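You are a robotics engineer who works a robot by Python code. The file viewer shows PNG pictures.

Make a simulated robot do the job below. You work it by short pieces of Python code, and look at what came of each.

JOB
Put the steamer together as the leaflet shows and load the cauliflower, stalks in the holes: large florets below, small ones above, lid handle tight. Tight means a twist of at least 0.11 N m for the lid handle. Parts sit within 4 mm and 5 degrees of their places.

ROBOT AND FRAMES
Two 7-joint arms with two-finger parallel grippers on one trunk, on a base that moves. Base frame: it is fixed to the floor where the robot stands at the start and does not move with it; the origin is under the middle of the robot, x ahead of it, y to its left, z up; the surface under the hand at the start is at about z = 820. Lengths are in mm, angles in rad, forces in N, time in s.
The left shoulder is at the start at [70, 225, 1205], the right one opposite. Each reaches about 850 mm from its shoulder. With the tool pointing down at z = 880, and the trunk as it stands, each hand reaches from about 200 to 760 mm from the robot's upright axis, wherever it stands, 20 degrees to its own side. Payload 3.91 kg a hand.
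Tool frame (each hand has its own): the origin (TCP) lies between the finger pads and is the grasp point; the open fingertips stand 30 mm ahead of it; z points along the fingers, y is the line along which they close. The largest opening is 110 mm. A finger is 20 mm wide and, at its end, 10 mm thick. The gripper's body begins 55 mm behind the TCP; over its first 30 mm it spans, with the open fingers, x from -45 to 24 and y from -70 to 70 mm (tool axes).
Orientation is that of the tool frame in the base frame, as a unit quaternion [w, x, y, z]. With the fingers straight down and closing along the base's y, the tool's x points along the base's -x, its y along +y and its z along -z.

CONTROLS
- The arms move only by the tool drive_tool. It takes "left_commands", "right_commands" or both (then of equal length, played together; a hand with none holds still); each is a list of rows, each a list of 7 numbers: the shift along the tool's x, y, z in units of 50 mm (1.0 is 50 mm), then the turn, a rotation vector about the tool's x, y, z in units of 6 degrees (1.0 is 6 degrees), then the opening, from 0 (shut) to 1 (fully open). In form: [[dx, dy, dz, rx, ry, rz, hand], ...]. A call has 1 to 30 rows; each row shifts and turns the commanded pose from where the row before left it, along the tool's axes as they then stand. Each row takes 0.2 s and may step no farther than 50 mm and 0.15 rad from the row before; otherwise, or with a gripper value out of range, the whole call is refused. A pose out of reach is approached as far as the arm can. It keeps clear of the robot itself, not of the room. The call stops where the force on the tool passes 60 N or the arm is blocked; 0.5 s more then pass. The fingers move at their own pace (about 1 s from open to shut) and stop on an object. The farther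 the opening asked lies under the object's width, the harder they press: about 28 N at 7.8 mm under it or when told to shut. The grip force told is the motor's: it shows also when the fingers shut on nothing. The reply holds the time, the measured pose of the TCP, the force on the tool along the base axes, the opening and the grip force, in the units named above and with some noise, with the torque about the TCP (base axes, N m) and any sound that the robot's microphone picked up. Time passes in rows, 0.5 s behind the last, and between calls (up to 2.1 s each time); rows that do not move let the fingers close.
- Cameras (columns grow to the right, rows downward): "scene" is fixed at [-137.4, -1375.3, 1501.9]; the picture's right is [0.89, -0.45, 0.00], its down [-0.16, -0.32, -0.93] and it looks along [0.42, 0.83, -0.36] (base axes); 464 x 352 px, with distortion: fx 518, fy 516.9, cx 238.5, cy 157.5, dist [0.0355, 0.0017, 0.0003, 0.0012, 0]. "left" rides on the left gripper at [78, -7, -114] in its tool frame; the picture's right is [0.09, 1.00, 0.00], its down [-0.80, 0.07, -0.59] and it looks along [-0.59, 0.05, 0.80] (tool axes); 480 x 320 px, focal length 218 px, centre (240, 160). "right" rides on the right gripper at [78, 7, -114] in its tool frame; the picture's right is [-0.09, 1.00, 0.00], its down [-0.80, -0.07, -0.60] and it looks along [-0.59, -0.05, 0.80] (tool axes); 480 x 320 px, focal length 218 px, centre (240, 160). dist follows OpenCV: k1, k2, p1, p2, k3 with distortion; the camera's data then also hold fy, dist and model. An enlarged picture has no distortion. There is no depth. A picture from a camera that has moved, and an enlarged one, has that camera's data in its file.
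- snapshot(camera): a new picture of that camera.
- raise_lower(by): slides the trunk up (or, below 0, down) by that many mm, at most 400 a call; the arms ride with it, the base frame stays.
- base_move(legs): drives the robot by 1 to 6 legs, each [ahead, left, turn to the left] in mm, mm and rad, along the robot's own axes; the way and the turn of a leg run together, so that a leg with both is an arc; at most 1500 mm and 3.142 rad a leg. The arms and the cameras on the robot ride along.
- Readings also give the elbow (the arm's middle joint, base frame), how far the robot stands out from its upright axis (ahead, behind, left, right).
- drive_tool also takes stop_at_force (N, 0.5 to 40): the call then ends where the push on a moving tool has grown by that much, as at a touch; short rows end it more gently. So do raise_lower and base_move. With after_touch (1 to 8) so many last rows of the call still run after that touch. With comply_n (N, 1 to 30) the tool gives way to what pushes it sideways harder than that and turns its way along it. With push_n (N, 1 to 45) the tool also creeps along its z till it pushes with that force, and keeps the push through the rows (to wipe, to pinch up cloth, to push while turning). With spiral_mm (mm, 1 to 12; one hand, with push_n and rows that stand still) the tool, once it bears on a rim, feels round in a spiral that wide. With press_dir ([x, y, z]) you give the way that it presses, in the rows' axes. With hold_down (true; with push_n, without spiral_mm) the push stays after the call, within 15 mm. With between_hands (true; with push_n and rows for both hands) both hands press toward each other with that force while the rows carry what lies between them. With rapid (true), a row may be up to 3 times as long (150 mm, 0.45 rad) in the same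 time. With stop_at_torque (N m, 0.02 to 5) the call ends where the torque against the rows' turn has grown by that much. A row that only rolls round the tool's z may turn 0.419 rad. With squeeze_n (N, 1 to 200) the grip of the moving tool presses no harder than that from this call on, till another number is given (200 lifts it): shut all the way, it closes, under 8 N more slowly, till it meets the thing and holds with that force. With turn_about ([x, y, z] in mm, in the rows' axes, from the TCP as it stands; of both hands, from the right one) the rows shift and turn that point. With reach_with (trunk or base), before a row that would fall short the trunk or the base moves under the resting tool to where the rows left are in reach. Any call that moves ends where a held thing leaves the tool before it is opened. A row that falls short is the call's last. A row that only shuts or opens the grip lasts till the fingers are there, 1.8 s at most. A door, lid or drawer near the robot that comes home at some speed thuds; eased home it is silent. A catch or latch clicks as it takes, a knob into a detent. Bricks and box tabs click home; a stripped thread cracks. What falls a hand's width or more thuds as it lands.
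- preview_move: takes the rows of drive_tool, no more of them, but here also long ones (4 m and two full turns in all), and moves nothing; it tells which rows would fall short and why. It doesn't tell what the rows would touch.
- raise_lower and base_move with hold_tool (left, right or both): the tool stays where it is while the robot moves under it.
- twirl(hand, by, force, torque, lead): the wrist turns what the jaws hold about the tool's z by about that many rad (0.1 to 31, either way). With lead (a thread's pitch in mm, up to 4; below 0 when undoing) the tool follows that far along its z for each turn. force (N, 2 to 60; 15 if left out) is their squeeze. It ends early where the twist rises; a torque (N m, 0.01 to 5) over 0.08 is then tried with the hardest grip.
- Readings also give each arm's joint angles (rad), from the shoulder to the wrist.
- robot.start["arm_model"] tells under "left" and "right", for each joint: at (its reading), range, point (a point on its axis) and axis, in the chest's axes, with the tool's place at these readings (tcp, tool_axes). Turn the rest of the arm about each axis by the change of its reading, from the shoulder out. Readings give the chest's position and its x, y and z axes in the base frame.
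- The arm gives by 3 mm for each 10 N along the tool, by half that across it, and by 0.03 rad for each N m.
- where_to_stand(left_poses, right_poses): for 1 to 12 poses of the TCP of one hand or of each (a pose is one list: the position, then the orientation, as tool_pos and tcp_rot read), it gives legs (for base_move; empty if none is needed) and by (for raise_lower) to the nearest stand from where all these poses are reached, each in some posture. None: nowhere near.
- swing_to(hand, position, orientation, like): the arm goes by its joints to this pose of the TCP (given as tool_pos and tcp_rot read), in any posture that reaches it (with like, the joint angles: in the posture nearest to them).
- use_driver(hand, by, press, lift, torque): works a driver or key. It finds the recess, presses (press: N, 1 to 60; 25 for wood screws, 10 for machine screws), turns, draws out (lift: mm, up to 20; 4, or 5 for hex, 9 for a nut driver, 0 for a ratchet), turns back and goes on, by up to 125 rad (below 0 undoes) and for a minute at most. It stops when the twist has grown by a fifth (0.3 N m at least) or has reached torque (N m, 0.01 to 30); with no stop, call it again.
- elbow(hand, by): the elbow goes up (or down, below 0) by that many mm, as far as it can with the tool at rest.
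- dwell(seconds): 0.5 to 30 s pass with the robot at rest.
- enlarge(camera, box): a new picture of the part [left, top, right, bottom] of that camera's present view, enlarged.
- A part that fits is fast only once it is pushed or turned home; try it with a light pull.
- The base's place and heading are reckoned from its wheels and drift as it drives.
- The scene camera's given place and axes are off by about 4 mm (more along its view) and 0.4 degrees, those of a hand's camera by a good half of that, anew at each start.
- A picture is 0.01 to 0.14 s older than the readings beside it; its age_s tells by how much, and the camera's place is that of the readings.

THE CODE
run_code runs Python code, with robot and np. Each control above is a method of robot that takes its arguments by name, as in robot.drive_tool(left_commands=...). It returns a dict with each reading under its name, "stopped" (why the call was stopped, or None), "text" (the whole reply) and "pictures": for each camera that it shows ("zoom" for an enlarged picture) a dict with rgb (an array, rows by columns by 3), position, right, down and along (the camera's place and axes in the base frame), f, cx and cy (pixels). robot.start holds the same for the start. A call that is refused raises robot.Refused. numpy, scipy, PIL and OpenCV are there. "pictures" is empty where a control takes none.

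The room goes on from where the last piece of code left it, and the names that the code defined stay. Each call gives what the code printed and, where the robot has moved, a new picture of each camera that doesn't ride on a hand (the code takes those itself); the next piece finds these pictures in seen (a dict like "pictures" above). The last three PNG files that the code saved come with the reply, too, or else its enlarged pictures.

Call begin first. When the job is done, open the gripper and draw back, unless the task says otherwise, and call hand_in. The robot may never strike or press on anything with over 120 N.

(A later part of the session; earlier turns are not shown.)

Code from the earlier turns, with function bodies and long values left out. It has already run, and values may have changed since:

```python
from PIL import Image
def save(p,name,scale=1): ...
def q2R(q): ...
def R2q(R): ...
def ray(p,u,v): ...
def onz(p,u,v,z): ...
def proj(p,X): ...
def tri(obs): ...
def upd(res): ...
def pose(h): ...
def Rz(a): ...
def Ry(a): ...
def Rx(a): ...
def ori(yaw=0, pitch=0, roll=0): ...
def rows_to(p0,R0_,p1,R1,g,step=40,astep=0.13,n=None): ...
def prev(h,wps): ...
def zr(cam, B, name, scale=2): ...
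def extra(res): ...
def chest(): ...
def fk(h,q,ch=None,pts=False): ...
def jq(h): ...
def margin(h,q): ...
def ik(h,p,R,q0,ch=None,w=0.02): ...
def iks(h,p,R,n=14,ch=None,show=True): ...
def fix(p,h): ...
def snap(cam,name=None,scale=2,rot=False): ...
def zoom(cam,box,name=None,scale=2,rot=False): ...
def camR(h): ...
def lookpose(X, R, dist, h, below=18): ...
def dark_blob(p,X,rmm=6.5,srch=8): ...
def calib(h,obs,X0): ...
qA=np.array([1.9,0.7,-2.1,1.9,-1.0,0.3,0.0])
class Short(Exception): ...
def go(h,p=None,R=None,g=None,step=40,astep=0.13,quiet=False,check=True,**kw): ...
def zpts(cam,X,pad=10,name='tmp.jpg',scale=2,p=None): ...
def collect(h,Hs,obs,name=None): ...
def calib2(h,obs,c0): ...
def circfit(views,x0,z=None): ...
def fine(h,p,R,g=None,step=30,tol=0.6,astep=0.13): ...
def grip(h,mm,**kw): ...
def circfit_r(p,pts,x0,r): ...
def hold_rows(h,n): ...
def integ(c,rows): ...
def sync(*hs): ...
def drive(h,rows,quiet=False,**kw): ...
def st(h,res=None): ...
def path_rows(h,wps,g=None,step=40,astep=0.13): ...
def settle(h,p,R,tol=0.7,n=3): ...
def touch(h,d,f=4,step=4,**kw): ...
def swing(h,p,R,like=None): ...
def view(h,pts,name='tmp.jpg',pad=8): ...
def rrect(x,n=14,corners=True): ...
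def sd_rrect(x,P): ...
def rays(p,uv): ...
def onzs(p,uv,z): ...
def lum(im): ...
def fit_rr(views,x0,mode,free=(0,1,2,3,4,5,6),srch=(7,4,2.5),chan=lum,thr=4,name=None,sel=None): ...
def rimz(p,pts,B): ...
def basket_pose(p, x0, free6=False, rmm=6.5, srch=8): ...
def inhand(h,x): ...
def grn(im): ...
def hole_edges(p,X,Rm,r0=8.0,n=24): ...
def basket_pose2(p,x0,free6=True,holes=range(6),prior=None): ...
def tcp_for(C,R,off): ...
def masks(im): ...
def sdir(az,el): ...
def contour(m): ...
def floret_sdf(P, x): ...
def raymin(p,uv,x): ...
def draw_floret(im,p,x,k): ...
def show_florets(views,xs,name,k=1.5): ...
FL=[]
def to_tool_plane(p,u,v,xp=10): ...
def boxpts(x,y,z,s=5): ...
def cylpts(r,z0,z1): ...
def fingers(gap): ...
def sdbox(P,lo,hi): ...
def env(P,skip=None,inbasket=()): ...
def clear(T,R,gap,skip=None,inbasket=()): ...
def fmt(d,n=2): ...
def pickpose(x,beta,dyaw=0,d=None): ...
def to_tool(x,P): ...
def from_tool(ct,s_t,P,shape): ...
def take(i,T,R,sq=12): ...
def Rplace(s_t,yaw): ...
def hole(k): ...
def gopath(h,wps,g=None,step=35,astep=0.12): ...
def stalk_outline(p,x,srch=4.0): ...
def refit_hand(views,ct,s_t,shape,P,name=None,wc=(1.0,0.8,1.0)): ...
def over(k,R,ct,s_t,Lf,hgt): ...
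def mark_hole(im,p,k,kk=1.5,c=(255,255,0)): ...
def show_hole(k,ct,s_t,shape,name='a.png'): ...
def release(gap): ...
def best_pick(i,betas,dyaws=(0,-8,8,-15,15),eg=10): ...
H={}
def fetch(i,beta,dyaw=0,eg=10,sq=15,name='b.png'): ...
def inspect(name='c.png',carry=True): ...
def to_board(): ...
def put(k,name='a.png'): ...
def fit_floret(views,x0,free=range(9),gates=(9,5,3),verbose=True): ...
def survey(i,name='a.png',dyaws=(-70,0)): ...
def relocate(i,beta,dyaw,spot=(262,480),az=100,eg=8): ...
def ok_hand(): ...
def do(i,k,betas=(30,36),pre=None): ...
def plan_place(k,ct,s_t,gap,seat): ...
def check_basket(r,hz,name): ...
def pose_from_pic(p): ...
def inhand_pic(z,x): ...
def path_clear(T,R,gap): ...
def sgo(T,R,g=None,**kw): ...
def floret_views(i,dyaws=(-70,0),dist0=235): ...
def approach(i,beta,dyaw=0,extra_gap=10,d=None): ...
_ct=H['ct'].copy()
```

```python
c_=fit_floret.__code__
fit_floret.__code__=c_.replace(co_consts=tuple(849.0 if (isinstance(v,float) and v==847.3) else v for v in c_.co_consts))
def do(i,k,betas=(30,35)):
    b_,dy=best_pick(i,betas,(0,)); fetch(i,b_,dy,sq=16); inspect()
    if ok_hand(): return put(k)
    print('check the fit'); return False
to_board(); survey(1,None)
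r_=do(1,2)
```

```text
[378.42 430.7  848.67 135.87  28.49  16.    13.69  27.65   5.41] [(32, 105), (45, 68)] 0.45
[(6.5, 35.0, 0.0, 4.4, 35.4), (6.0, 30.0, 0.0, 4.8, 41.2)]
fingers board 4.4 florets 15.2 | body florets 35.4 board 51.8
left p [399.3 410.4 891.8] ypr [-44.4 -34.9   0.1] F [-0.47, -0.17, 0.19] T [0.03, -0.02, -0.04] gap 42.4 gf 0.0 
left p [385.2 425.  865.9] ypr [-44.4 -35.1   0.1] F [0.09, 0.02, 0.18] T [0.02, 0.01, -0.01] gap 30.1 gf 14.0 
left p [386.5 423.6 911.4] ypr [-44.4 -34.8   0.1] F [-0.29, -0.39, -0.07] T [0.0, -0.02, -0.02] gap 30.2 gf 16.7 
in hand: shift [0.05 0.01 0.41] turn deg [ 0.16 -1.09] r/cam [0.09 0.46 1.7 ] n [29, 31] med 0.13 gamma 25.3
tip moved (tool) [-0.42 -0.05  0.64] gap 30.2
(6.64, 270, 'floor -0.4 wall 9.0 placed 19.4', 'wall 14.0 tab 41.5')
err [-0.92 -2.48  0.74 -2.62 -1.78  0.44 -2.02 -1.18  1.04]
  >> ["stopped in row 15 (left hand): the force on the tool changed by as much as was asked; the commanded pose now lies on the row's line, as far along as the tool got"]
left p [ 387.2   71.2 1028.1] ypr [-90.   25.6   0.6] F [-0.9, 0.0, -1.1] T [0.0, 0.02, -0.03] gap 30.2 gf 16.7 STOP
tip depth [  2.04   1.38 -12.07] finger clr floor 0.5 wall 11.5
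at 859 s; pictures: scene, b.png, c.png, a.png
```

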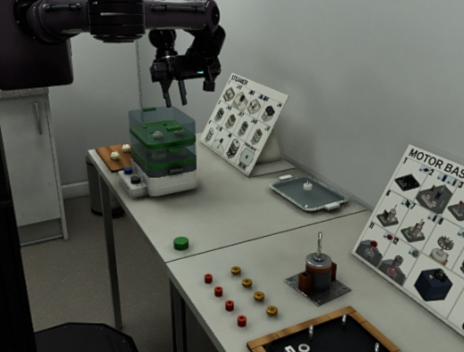

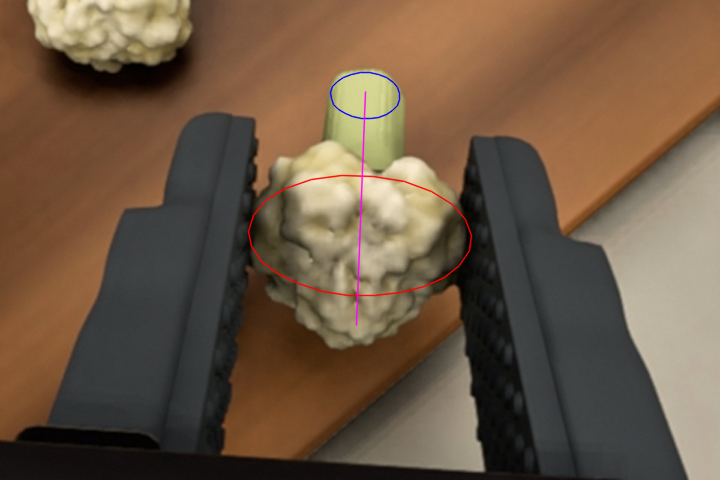

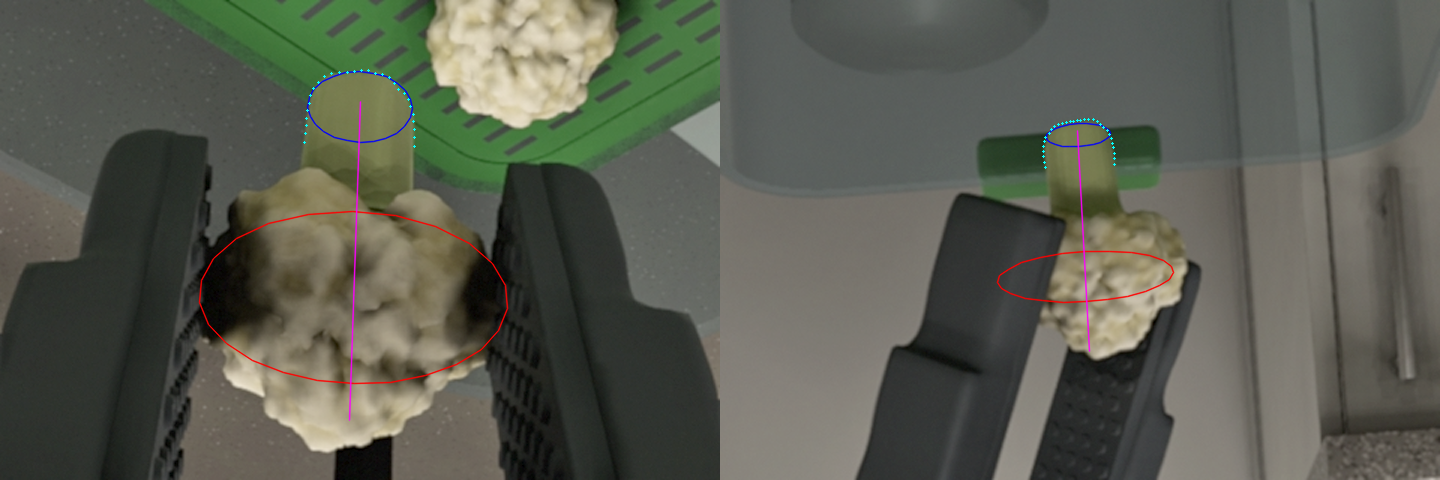

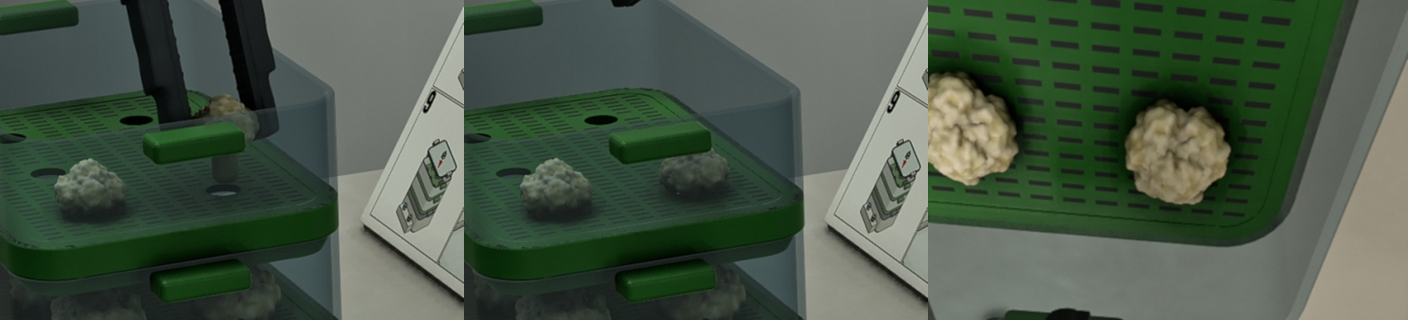

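```python
to_board(); survey(5,None)
relocate(5,10,0,spot=(275,485),az=105,eg=10); survey(5,None)
r_=do(5,4)
```

```text
[314.49 429.03 849.28  99.12  27.5   15.93  13.72  27.38   5.33] [(44, 81), (42, 100)] 0.41
fingers board 7.7 table 18.7 | body florets 51.2 board 79.2
left p [315.8 421.4 901.8] ypr [-80.8  -9.9  -0.3] F [-0.1, 0.31, -0.38] T [-0.02, 0.0, 0.02] gap 42.0 gf 0.1 
left p [314.3 426.2 869.8] ypr [-80.8 -10.    0.2] F [0.01, 0.15, 0.54] T [-0.02, 0.0, 0.0] gap 30.4 gf 13.5 
at spot board 7.7 table 18.7 | florets 70.6 board 79.2
  >> ["stopped in row 6 (left hand): the force on the tool changed by as much as was asked; the commanded pose now lies on the row's line, as far along as the tool got"]
left p [276.6 484.2 869.9] ypr [-75.1  -9.9   0.1] F [-0.4, -0.7, 0.1] T [0.01, 0.02, -0.03] gap 30.4 gf 12.8 STOP
set down at dz -0.1184740856932649
[276.3  484.93 848.93 105.31  28.12  15.94  13.71  27.49   5.42] [(45, 86), (42, 99)] 0.25
[(6.5, 35.0, 0.0, 4.7, 32.3), (6.0, 30.0, 0.0, 5.1, 39.7)]
fingers board 4.7 table 15.7 | body florets 32.3 board 52.0
left p [283.3 456.7 892.1] ypr [-74.6 -35.4   0.2] F [-0.04, -0.11, -0.18] T [0.01, -0.04, 0.04] gap 42.4 gf 0.0 
left p [278.7 476.1 866.6] ypr [-74.8 -35.2   0.3] F [0.14, -0.17, 0.49] T [0.06, 0.04, 0.0] gap 30.3 gf 13.4 
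left p [281.4 474.8 909.7] ypr [-74.6 -35.4   0.2] F [-0.24, -0.1, 0.28] T [-0.04, 0.0, -0.01] gap 30.3 gf 13.4 
in hand: shift [ 0.56 -0.03  0.62] turn deg [0.55 3.24] r/cam [0.05 0.76 2.41] n [31, 31] med 0.12 gamma 29.9
tip moved (tool) [ 1.93 -0.26 -0.12] gap 30.3
(7.0, 240, 'floor -0.3 wall 11.6 placed 25.1', 'wall 13.2 tab 25.5')
err [-1.53  1.36 -2.72 -1.93  0.56 -2.32 -2.73 -0.34 -2.12]
  >> ["stopped in row 13 (left hand): the force on the tool changed by as much as was asked; the commanded pose now lies on the row's line, as far along as the tool got"]
left p [ 324.9  130.2 1027.9] ypr [-120.    29.5    0.4] F [0.2, 0.4, 0.7] T [0.04, 0.02, -0.01] gap 30.3 gf 13.9 STOP
tip depth [ -0.33  -0.64 -12.22] finger clr floor 0.7 wall 15.2
at 921 s; pictures: scene, b.png, c.png, a.png
```

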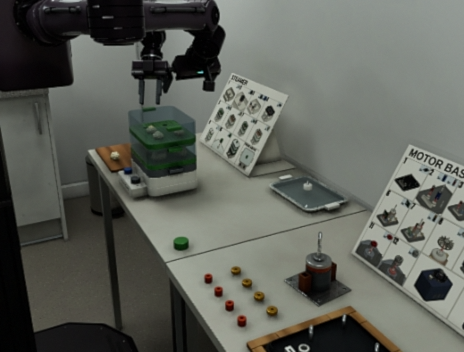

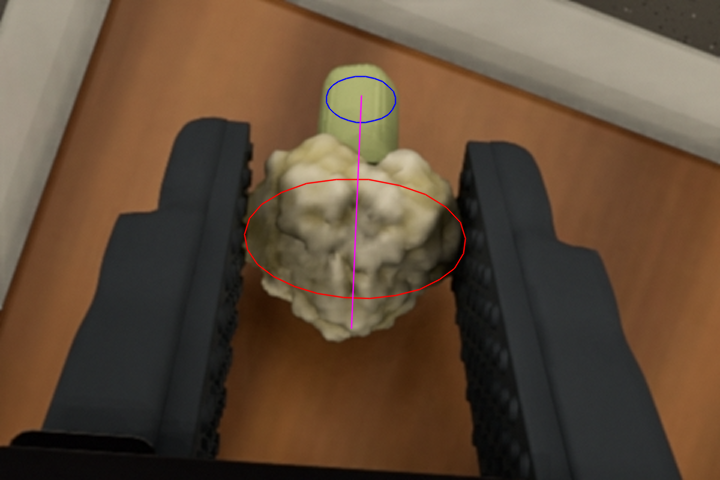

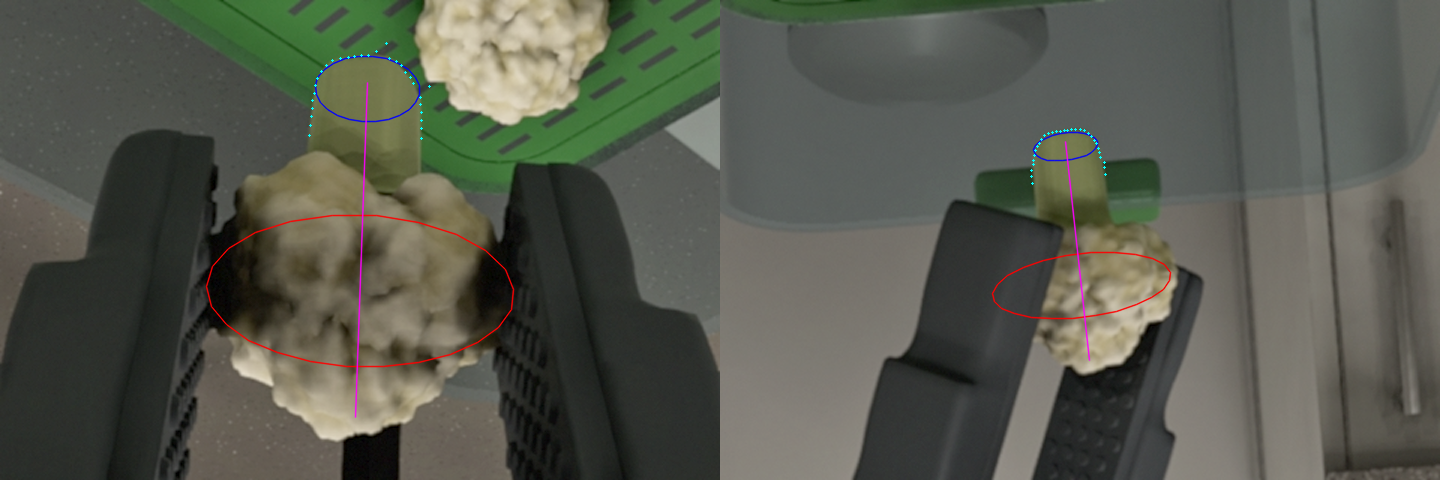

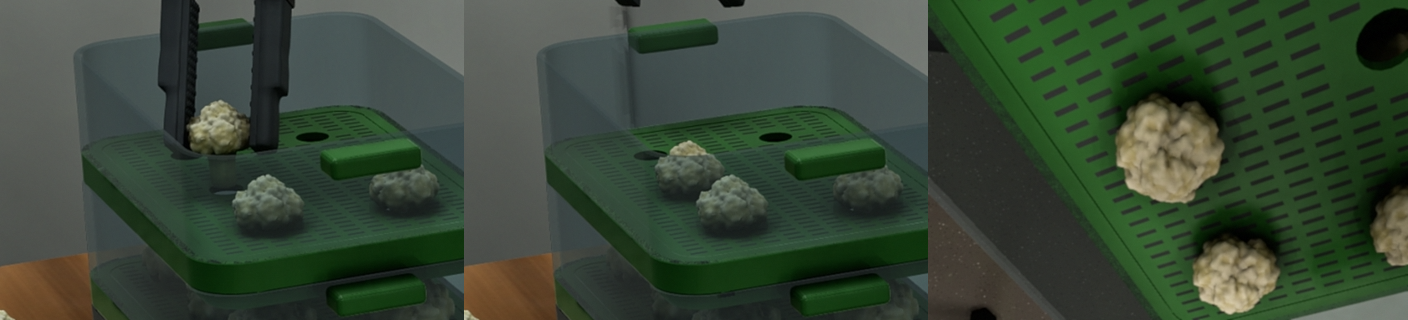

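```python
to_board(); survey(10,None)
relocate(10,5,0,spot=(275,485),az=105,eg=10); survey(10,None)
r_=do(10,1)
```

```text
[257.17 368.22 848.92 116.55  28.14  15.91  13.66  27.53   5.42] [(34, 79), (35, 103)] 0.31
fingers board 8.1 table 19.1 | body florets 59.6 tab 75.4
left p [257.6 366.  901.5] ypr [-63.2  -4.9   0.2] F [0.0, -0.27, 0.05] T [0.0, -0.02, 0.01] gap 42.4 gf 0.0 
left p [254.8 367.6 870.3] ypr [-63.2  -4.9  -0.2] F [0.13, -0.11, -0.06] T [0.02, 0.01, 0.05] gap 30.3 gf 13.4 
at spot board 8.1 table 19.1 | board 81.6 table 92.6
  >> ["stopped in row 5 (left hand): the force on the tool changed by as much as was asked; the commanded pose now lies on the row's line, as far along as the tool got"]
left p [273.5 484.9 868.4] ypr [-74.9  -4.8  -0.1] F [0.0, -0.3, -0.8] T [-0.01, 0.0, -0.01] gap 30.3 gf 13.8 STOP
set down at dz -1.4939306394140885
[276.13 485.51 848.51 105.67  28.89  16.09  13.75  27.76   5.52] [(43, 94), (44, 98)] 0.6
[(6.5, 35.0, 0.0, 4.2, 40.6), (6.0, 30.0, 0.0, 4.6, 58.5)]
fingers board 4.2 table 15.2 | body board 51.6 tab 54.8
left p [284.9 458.  891.4] ypr [-74.3 -35.4   0.2] F [-0.05, -0.35, -0.01] T [-0.01, -0.01, 0.03] gap 42.5 gf 0.0 
left p [278.8 475.3 866.6] ypr [-74.7 -35.1   0.2] F [0.01, 0.24, 0.22] T [0.03, 0.01, -0.01] gap 30.1 gf 14.2 
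left p [278.9 477.6 908.2] ypr [-74.7 -34.9   0.3] F [-0.09, -0.17, -0.02] T [0.04, 0.03, -0.02] gap 30.0 gf 16.7 
in hand: shift [0.41 0.08 0.53] turn deg [0.78 2.71] r/cam [0.07 0.68 2.22] n [31, 31] med 0.14 gamma 28.7
tip moved (tool) [ 1.58 -0.26 -0.08] gap 30.0
(6.64, 270, 'floor 1.2 wall 9.4 placed 19.5', 'wall 13.7 tab 33.9')
err [-1.15 -2.23 -2.64 -1.65 -2.13 -1.14 -1.55 -2.23 -0.54]
  >> ["stopped in row 14 (left hand): the force on the tool changed by as much as was asked; the commanded pose now lies on the row's line, as far along as the tool got"]
left p [ 384.8  132.6 1029.6] ypr [-90.   28.3   1.5] F [0.4, -0.2, -0.7] T [0.0, 0.02, 0.0] gap 30.0 gf 16.3 STOP
tip depth [  0.25   0.57 -12.34] finger clr floor 1.8 wall 13.8
at 982 s; pictures: scene, b.png, c.png, a.png
```

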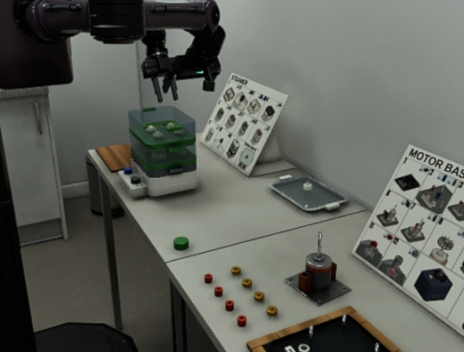

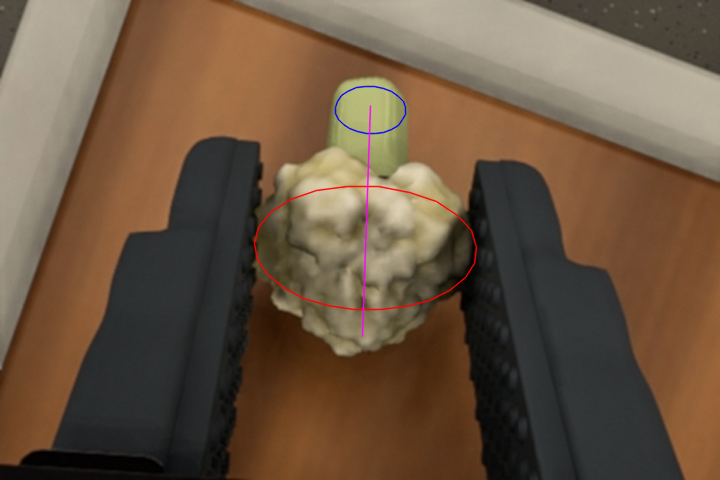

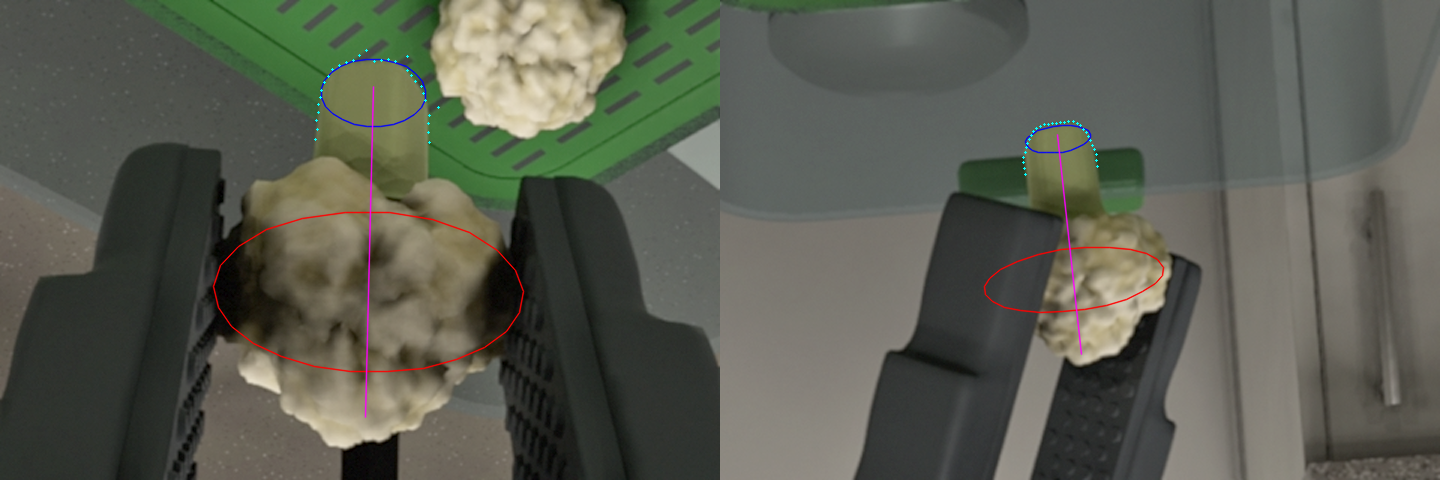

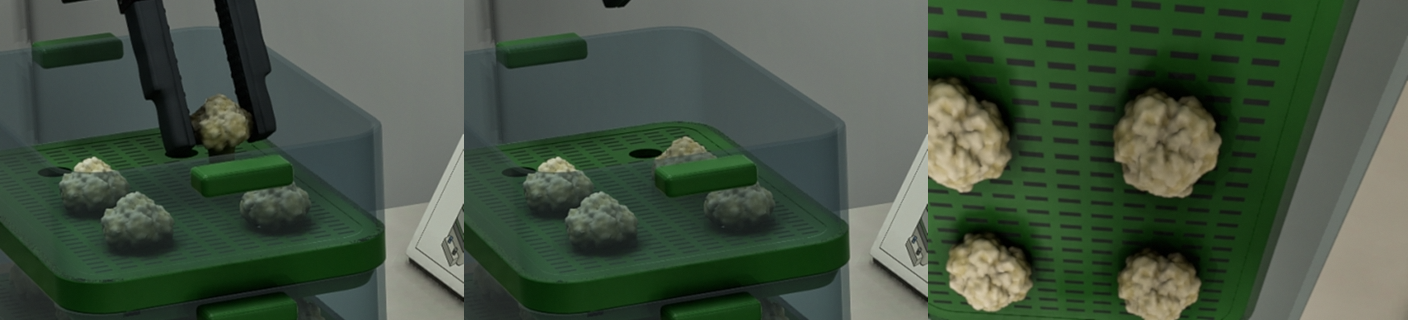

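```python
to_board(); survey(7,'a.png',(-50,0)); survey(3,'b.png',(-45,0))
for i in (7,3):
    for b_ in (-10,-15,-20):
        T,R=pickpose(FL[i],b_); f,b=clear(T,R,42,i); f2_,b2_=clear(T+[0,0,58],R,42,i); q,e=ik('left',T,R,jq('left')); print(i,b_,fmt(f),'|',fmt(b),'|',fmt(b2_),round(e,2),margin('left',q).min().round(2))
```

```text
[317.53 306.47 848.67 115.29  28.55  16.11  13.68  28.13   5.49] [(43, 65), (40, 73)] 0.55
[376.8  306.52 848.55 108.67  28.75  16.16  13.72  27.97   5.48] [(40, 63), (40, 60)] 0.68
7 -10 board 7.1 florets 11.0 | tab 25.9 wall 31.1 | tab 25.9 wall 31.1 0.0 0.71
7 -15 board 6.4 florets 10.8 | tab 33.1 wall 37.8 | tab 33.1 wall 37.8 0.0 0.74
7 -20 board 5.8 florets 10.4 | tab 40.5 wall 44.8 | tab 40.5 wall 44.8 0.0 0.74
3 -10 board 7.0 florets 9.0 | tab 15.0 wall 34.0 | tab 15.0 wall 34.0 0.0 0.66
3 -15 board 6.3 florets 8.8 | tab 21.9 wall 40.9 | tab 21.9 wall 40.9 0.0 0.73
3 -20 board 5.7 florets 8.7 | tab 28.9 florets 43.0 | tab 28.9 wall 47.9 0.0 0.79
at 995 s; pictures: scene, a.png, b.png
```

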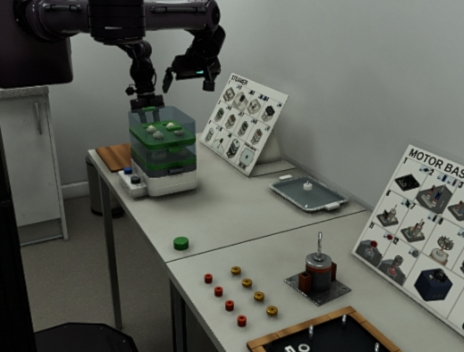

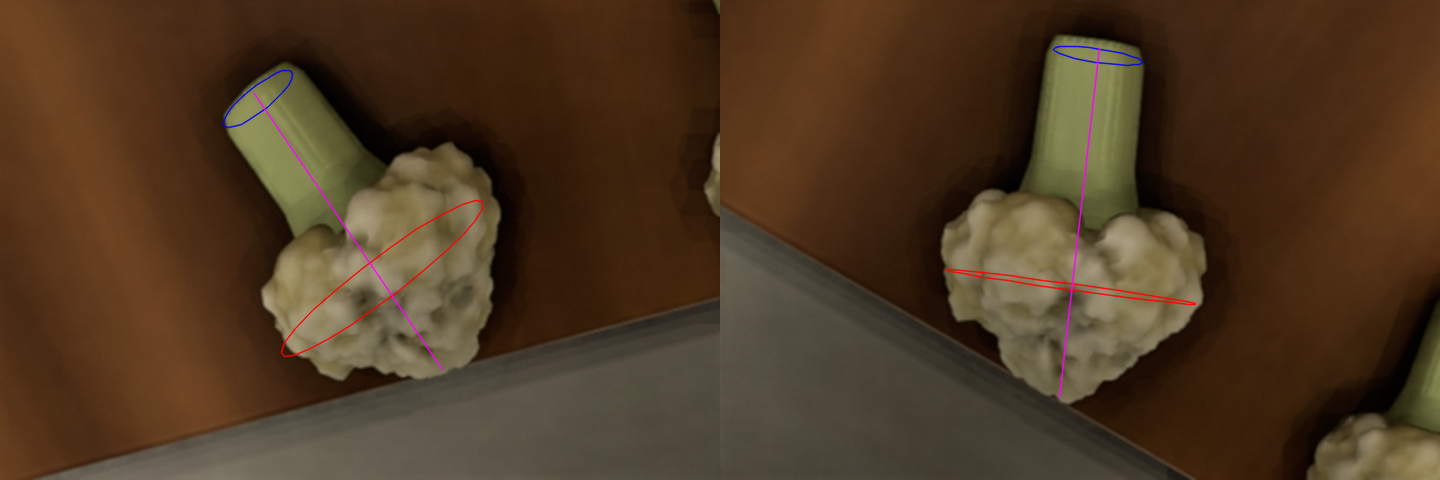

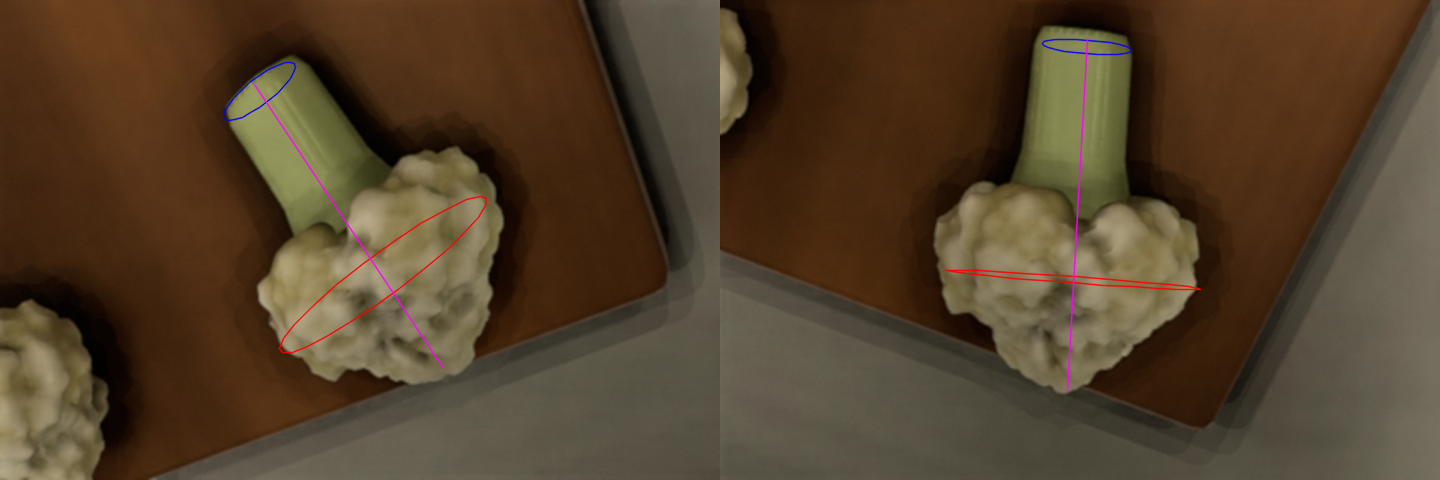

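```python
relocate(7,-15,0,spot=(275,485),az=105,eg=10); survey(7,None)
r_=do(7,0)
```

```text
fingers board 6.4 florets 10.7 | body tab 33.1 wall 37.8
left p [310.8 321.2 898.9] ypr [-64.8  14.8  -0.4] F [0.03, -0.17, 0.42] T [0.0, 0.0, -0.02] gap 42.3 gf 0.1 
left p [312.8 311.8 867.8] ypr [-64.8  15.   -0.3] F [-0.07, -0.08, -0.01] T [0.02, 0.0, -0.03] gap 30.2 gf 13.6 
at spot board 6.4 table 17.4 | board 75.2 table 86.2
  >> ["stopped in row 6 (left hand): the force on the tool changed by as much as was asked; the commanded pose now lies on the row's line, as far along as the tool got"]
left p [269.2 491.  867.7] ypr [-74.8  15.   -0.3] F [-0.4, -0.8, 0.3] T [0.02, -0.02, 0.01] gap 30.2 gf 12.9 STOP
set down at dz -1.2643377276965566
[274.38 485.75 848.62 106.97  28.71  15.92  13.64  27.63   5.4 ] [(43, 85), (45, 98)] 0.44
[(6.5, 35.0, 0.0, 4.4, 41.1), (6.0, 30.0, 0.0, 4.7, 58.6)]
fingers board 4.4 table 15.4 | body board 51.7 tab 55.3
left p [282.8 457.3 892.5] ypr [-73.1 -35.    0.1] F [0.07, 0.05, 0.16] T [-0.02, -0.02, 0.01] gap 42.3 gf 0.0 
left p [278.  476.6 866.6] ypr [-73.1 -35.2  -0.2] F [-0.1, -0.15, -0.03] T [0.0, 0.02, -0.01] gap 30.0 gf 16.5 
left p [276.1 474.8 911.2] ypr [-73.1 -35.2  -0.2] F [-0.3, 0.18, 0.11] T [0.0, 0.05, 0.0] gap 30.0 gf 16.4 
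in hand: shift [ 2.   -0.14  0.38] turn deg [0.79 4.19] r/cam [0.12 1.45 0.55] n [31, 31] med 0.13 gamma 30.3
tip moved (tool) [ 3.78 -0.47 -0.57] gap 30.0
check the fit
at 1037 s; pictures: scene, d.png, b.png, c.png
```

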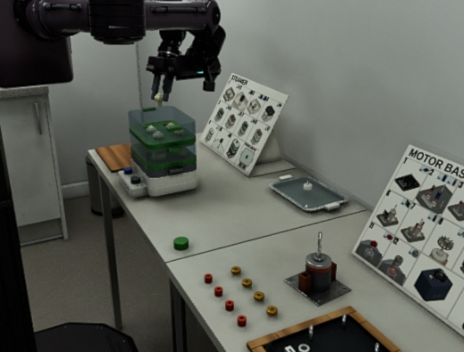

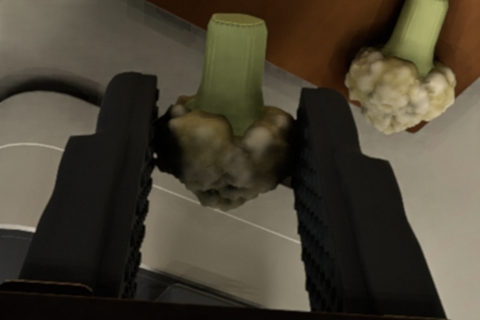

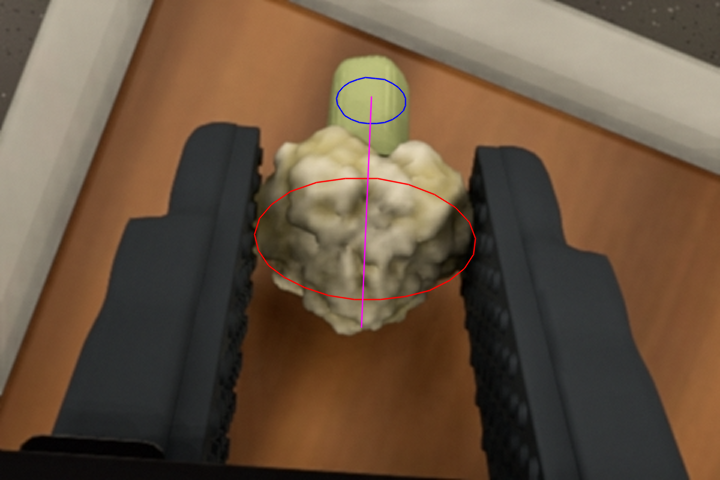

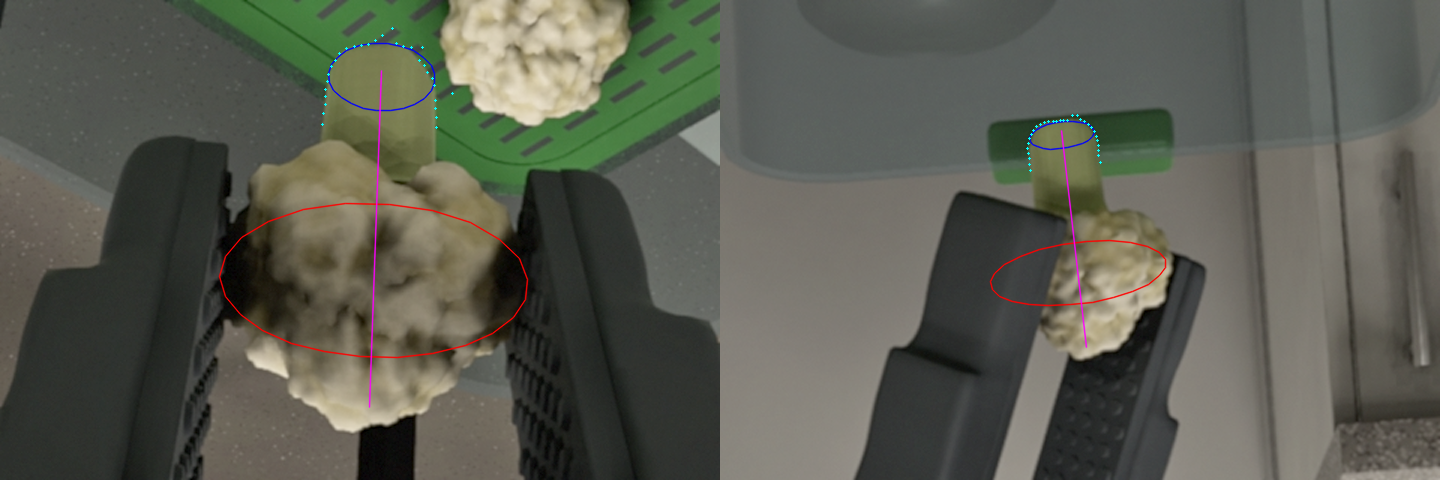

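```python
r_=put(0)
```

```text
(np.float64(5.600465639067758), 270, 'floor 1.1 wall 6.0 tab 13.2', 'tab 10.5 wall 12.0')
err [ 1.09 -0.34  1.03  0.19  0.97  1.83  1.36  0.93  1.46]
  >> ["stopped in row 15 (left hand): the force on the tool changed by as much as was asked; the commanded pose now lies on the row's line, as far along as the tool got"]
left p [ 385.7  194.2 1027.4] ypr [-90.   30.2   0.7] F [0.5, -0.2, -1.0] T [0.04, 0.04, -0.01] gap 30.0 gf 16.1 STOP
tip depth [  0.59   0.67 -13.97] finger clr floor 0.1 wall 7.5
at 1052 s; pictures: scene, a.png
```

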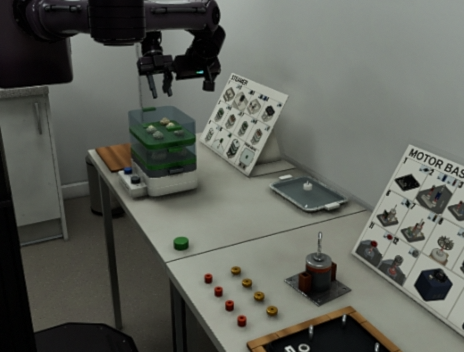

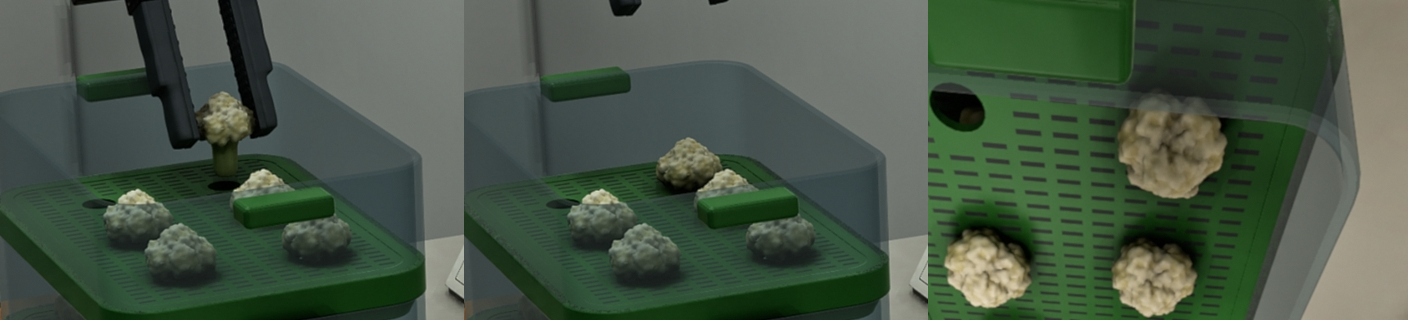

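```python
to_board(); survey(3,None,(-45,0))
relocate(3,-18,0,spot=(275,485),az=105,eg=10); survey(3,None)
r_=do(3,3)
```

```text
[375.36 307.11 848.9  108.08  28.12  16.11  13.62  27.61   5.52] [(39, 63), (38, 54)] 0.26
fingers board 6.3 table 17.3 | body tab 27.0 wall 46.0
left p [369.4 324.5 899.6] ypr [-71.8  18.   -0.1] F [0.21, -0.23, 0.01] T [0.0, -0.02, 0.01] gap 42.4 gf 0.0 
left p [373.2 313.5 868.8] ypr [-71.8  18.3   0. ] F [-0.02, 0.09, 0.13] T [0.03, 0.01, -0.03] gap 30.2 gf 13.6 
at spot board 6.3 table 17.3 | board 73.3 table 84.3
  >> ["stopped in row 6 (left hand): the force on the tool changed by as much as was asked; the commanded pose now lies on the row's line, as far along as the tool got"]
left p [272.6 492.1 869.4] ypr [-74.9  18.2  -0.3] F [0.0, -0.1, -0.9] T [0.01, -0.05, -0.01] gap 30.2 gf 13.8 STOP
set down at dz 0.5221267150360518
[276.43 485.86 849.3  106.49  27.35  15.94  13.8   27.33   5.43] [(44, 89), (41, 98)] 0.44
[(6.5, 35.0, 0.0, 5.1, 41.2), (6.0, 30.0, 0.0, 5.5, 59.3)]
fingers board 5.1 table 16.1 | body board 52.4 tab 55.0
left p [285.2 458.3 892.5] ypr [-73.3 -34.8   0.2] F [-0.26, 0.31, -0.04] T [-0.02, 0.01, 0.04] gap 42.5 gf 0.1 
left p [280.  475.8 867.8] ypr [-73.3 -35.   -0.1] F [0.28, -0.01, -0.08] T [-0.06, 0.0, -0.03] gap 30.1 gf 13.8 
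left p [281.3 476.7 912.6] ypr [-73.3 -35.   -0.1] F [-0.09, 0.23, -0.11] T [0.0, 0.03, -0.02] gap 30.1 gf 14.0 
in hand: shift [ 0.54 -0.04  0.44] turn deg [0.96 2.46] r/cam [0.11 1.96 1.01] n [31, 31] med 0.13 gamma 30.1
tip moved (tool) [ 1.57 -0.44 -0.13] gap 30.1
(6.28, 180, 'floor 1.2 wall 9.6 tab 13.6', 'tab 10.7 wall 10.9')
err [ 0.97  1.79 -1.3   0.87  0.59 -1.3   0.87 -0.01 -0.1 ]
  >> ["stopped in row 14 (left hand): the force on the tool changed by as much as was asked; the commanded pose now lies on the row's line, as far along as the tool got"]
left p [ 331.7  182.2 1027.9] ypr [-179.5   29.8    0.4] F [-0.2, 0.8, -0.4] T [-0.01, 0.03, 0.0] gap 30.1 gf 13.8 STOP
tip depth [  0.67  -0.61 -13.6 ] finger clr floor 0.7 wall 14.8
at 1111 s; pictures: scene, b.png, c.png, a.png
```

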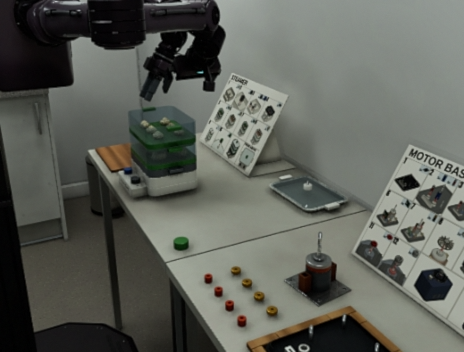

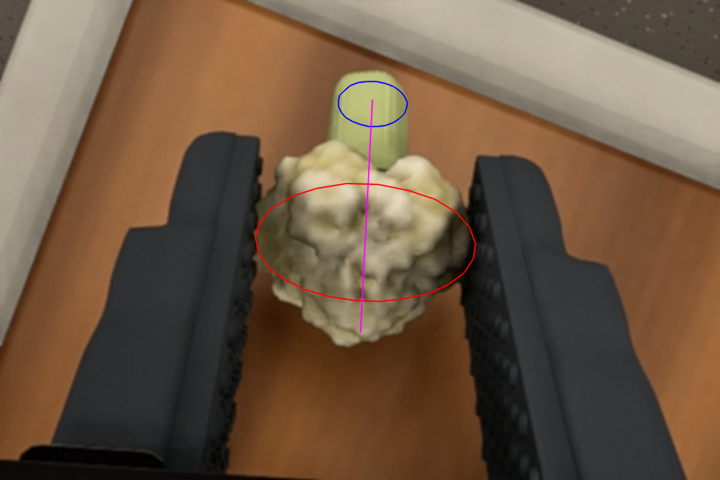

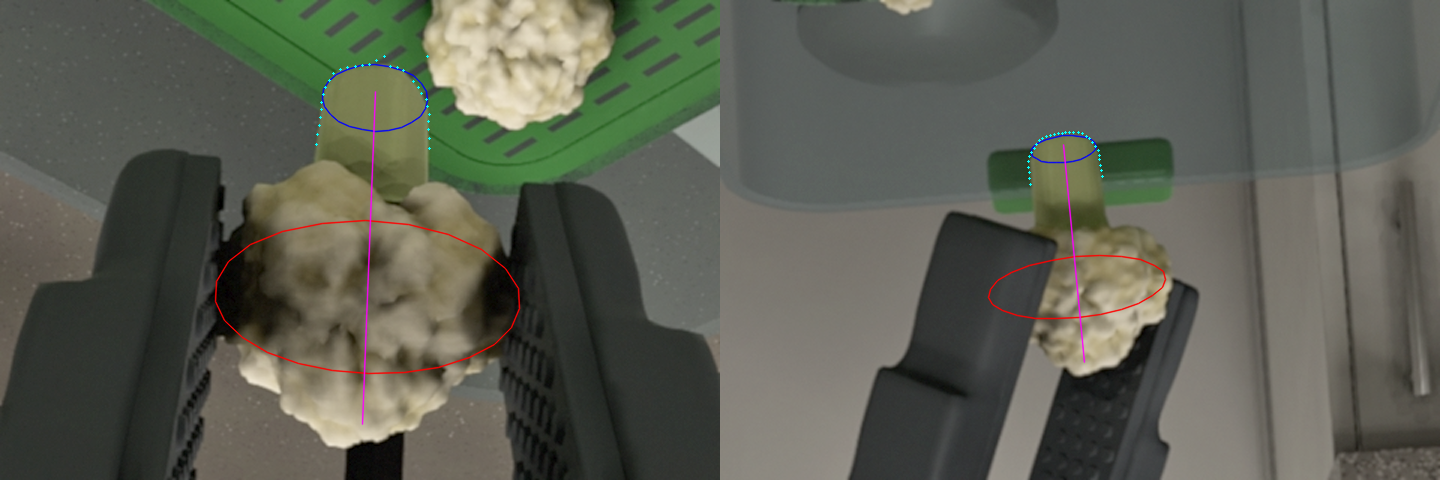

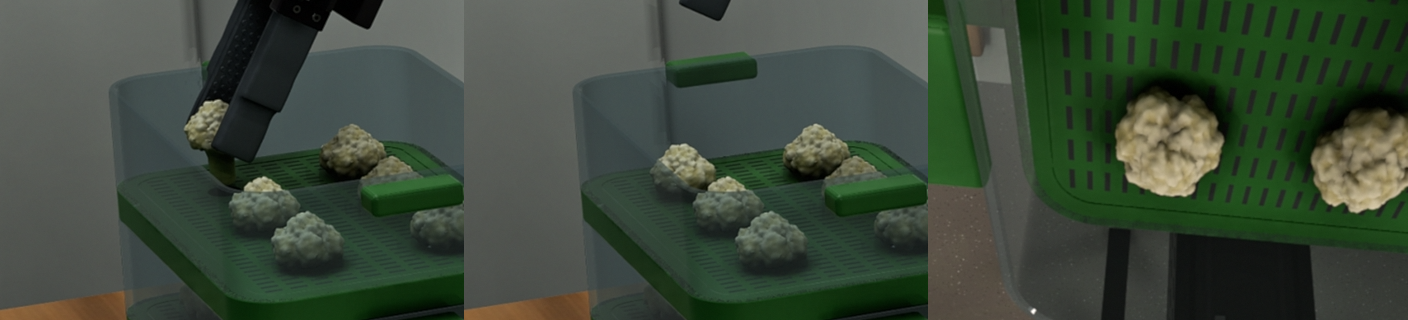

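```python
go('left',[335,160,1150],ori(180,5),quiet=True)
check_basket(17,9,'a.png')
go('left',[335,380,1150],ori(270,0),quiet=True)
R=ori(270,62); T=lookpose([352,122,985],R,400,'left',below=14); print(T)
prev('left',[([345,470,1100],ori(270,35)),(T,R)])
```

```text
[ 359.    382.82 1039.38]
every row is in reach
at 1119 s; pictures: scene, a.png
```

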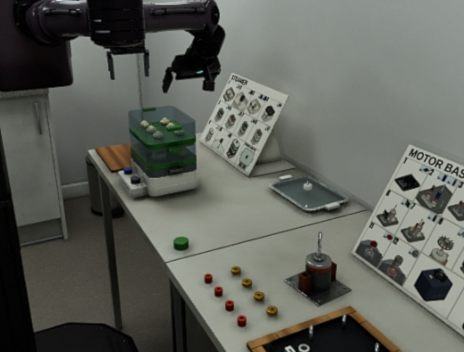

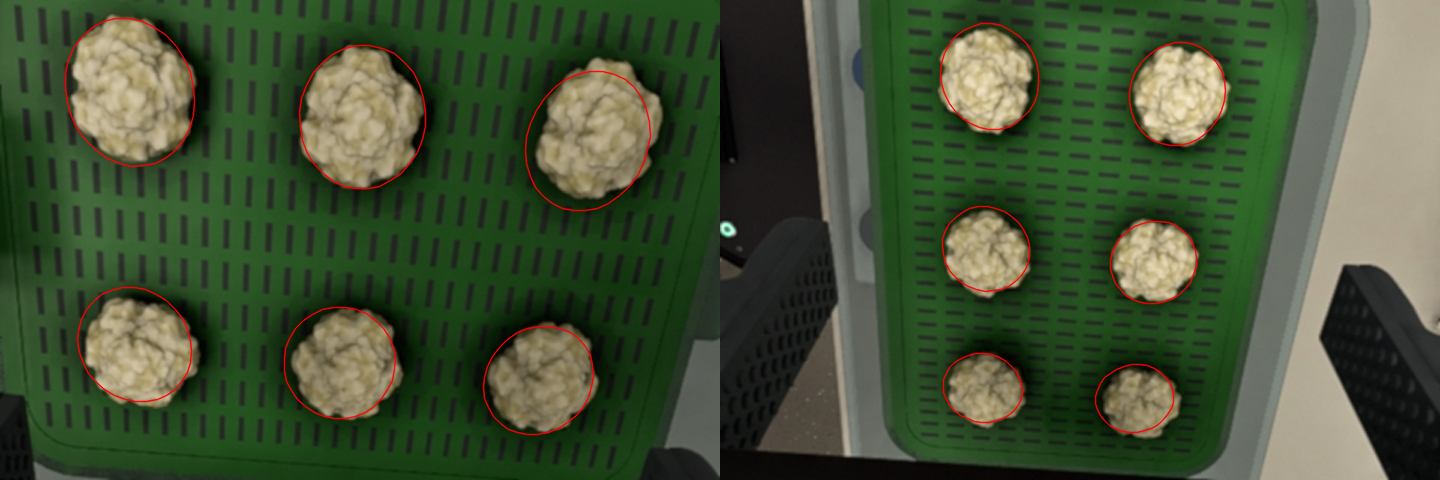

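```python
gopath('left',[([345,470,1100],ori(270,35)),(T,R)])
v=view('left',[[280,200,925],[425,200,925],[280,200,1045],[425,200,1045]],'tmp.jpg',pad=4)
im=np.rot90(v['rgb'],2); im=(255*(im/255.)**0.7).astype(np.uint8); Image.fromarray(im).resize((960,640),Image.LANCZOS).save('a.png')
zs=zpts('scene',[hole(j)+[0,0,10] for j in range(6)],10,'b.png')
v=view('right',[hole(j)+[0,0,10] for j in range(6)],'c.png',pad=10)
```

```text
at 1123 s; pictures: scene, a.png, b.png, c.png
```

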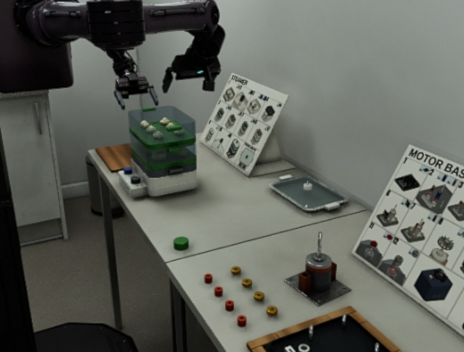

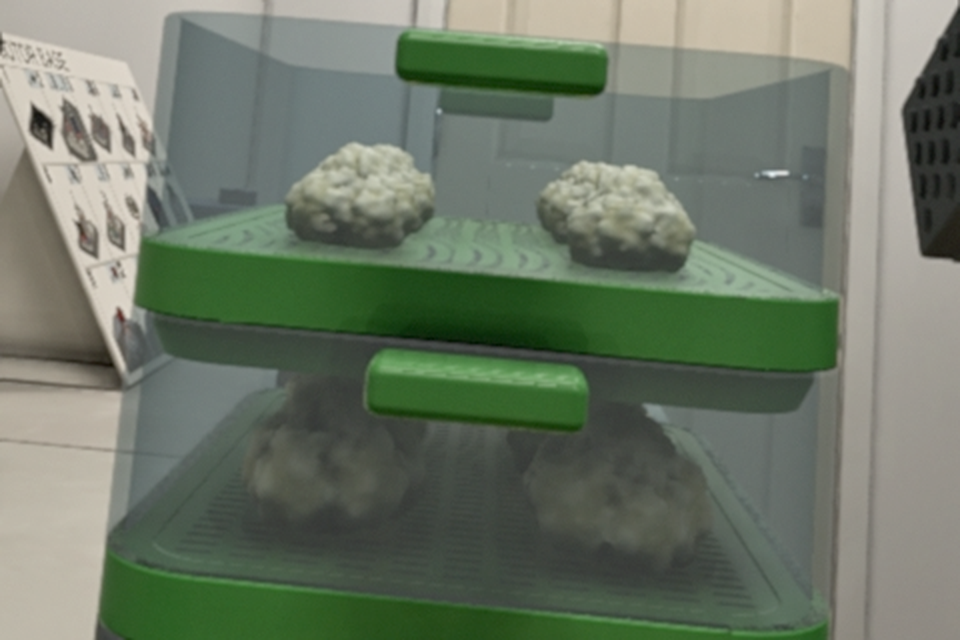

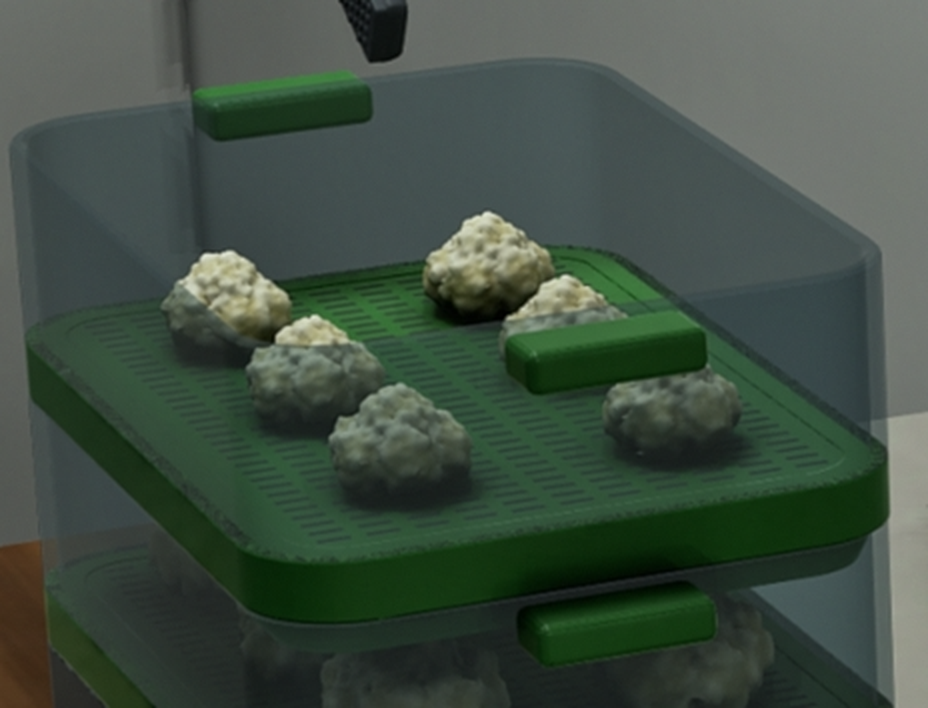

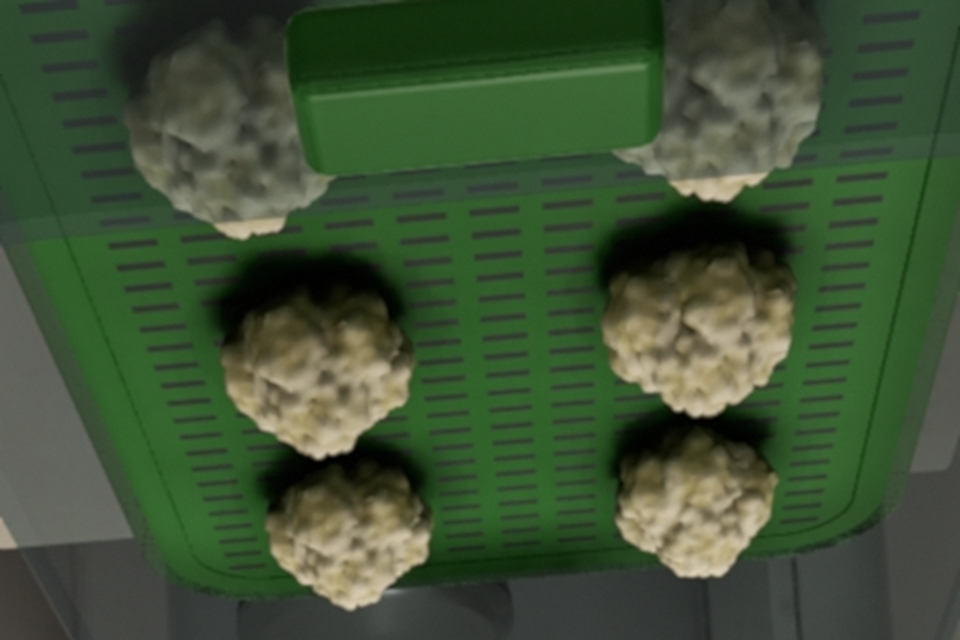

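```python
gopath('left',[([345,470,1100],ori(270,30)),([300,480,1130],ori(260,0))])
def mm(h,p,R,b):
    q,e=ik(h,p,R,qA,(np.array(b,float),np.eye(3))); return (' %.2f/%d'%(margin(h,q).min(),margin(h,q).argmin()+1) if e<0.1 else ' --    ')
for bx,by in [(0,60),(20,60),(40,60),(20,120),(40,120)]:
    print(bx,by)
    for zc in (1150,1205,1260): print('   lid',zc,''.join(mm('right',p,ori(90),(bx,by,zc)) for p in ([709,-180,872],[709,-180,930],[690,-180,1000],[600,-150,1000])))
    for zc in (1385,1440): print('   top',zc,''.join(mm('right',p,ori(90),(bx,by,zc)) for p in ([352,121,1085],[352,121,1150],[352,121,1200],[500,-100,1150],[255,-288,855])))
```

```text
>> ['left hand out of reach, approached as far as the arm can: row 8 (row 8: joint 3, 5 at its end (1 is at the shoulder); short by 6.0 mm and 0.052 rad)']
left p [ 326.   476.1 1116.5] ypr [-95.   15.3   0.8] F [-0.1, 0.1, 0.2] T [-0.03, 0.03, 0.0] gap 110.1 gf 0.1 
[ 2.02  1.58 -2.05  1.85 -1.47  0.25  0.19]
Traceback (most recent call last):
  File "code115", line 2, in <module>
    gopath('left',[([345,470,1100],ori(270,30)),([300,480,1130],ori(260,0))])
    ~~~~~~^^^^^^^^^^^^^^^^^^^^^^^^^^^^^^^^^^^^^^^^^^^^^^^^^^^^^^^^^^^^^^^^^^^
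  File "code73", line 4, in gopath
    if res['stopped'] or any('out of reach' in x for x in extra(res)): st(h); print(jq(h)); raise Short()
                                                                                            ^^^^^^^^^^^^^
Short
at 1126 s; pictures: scene
```

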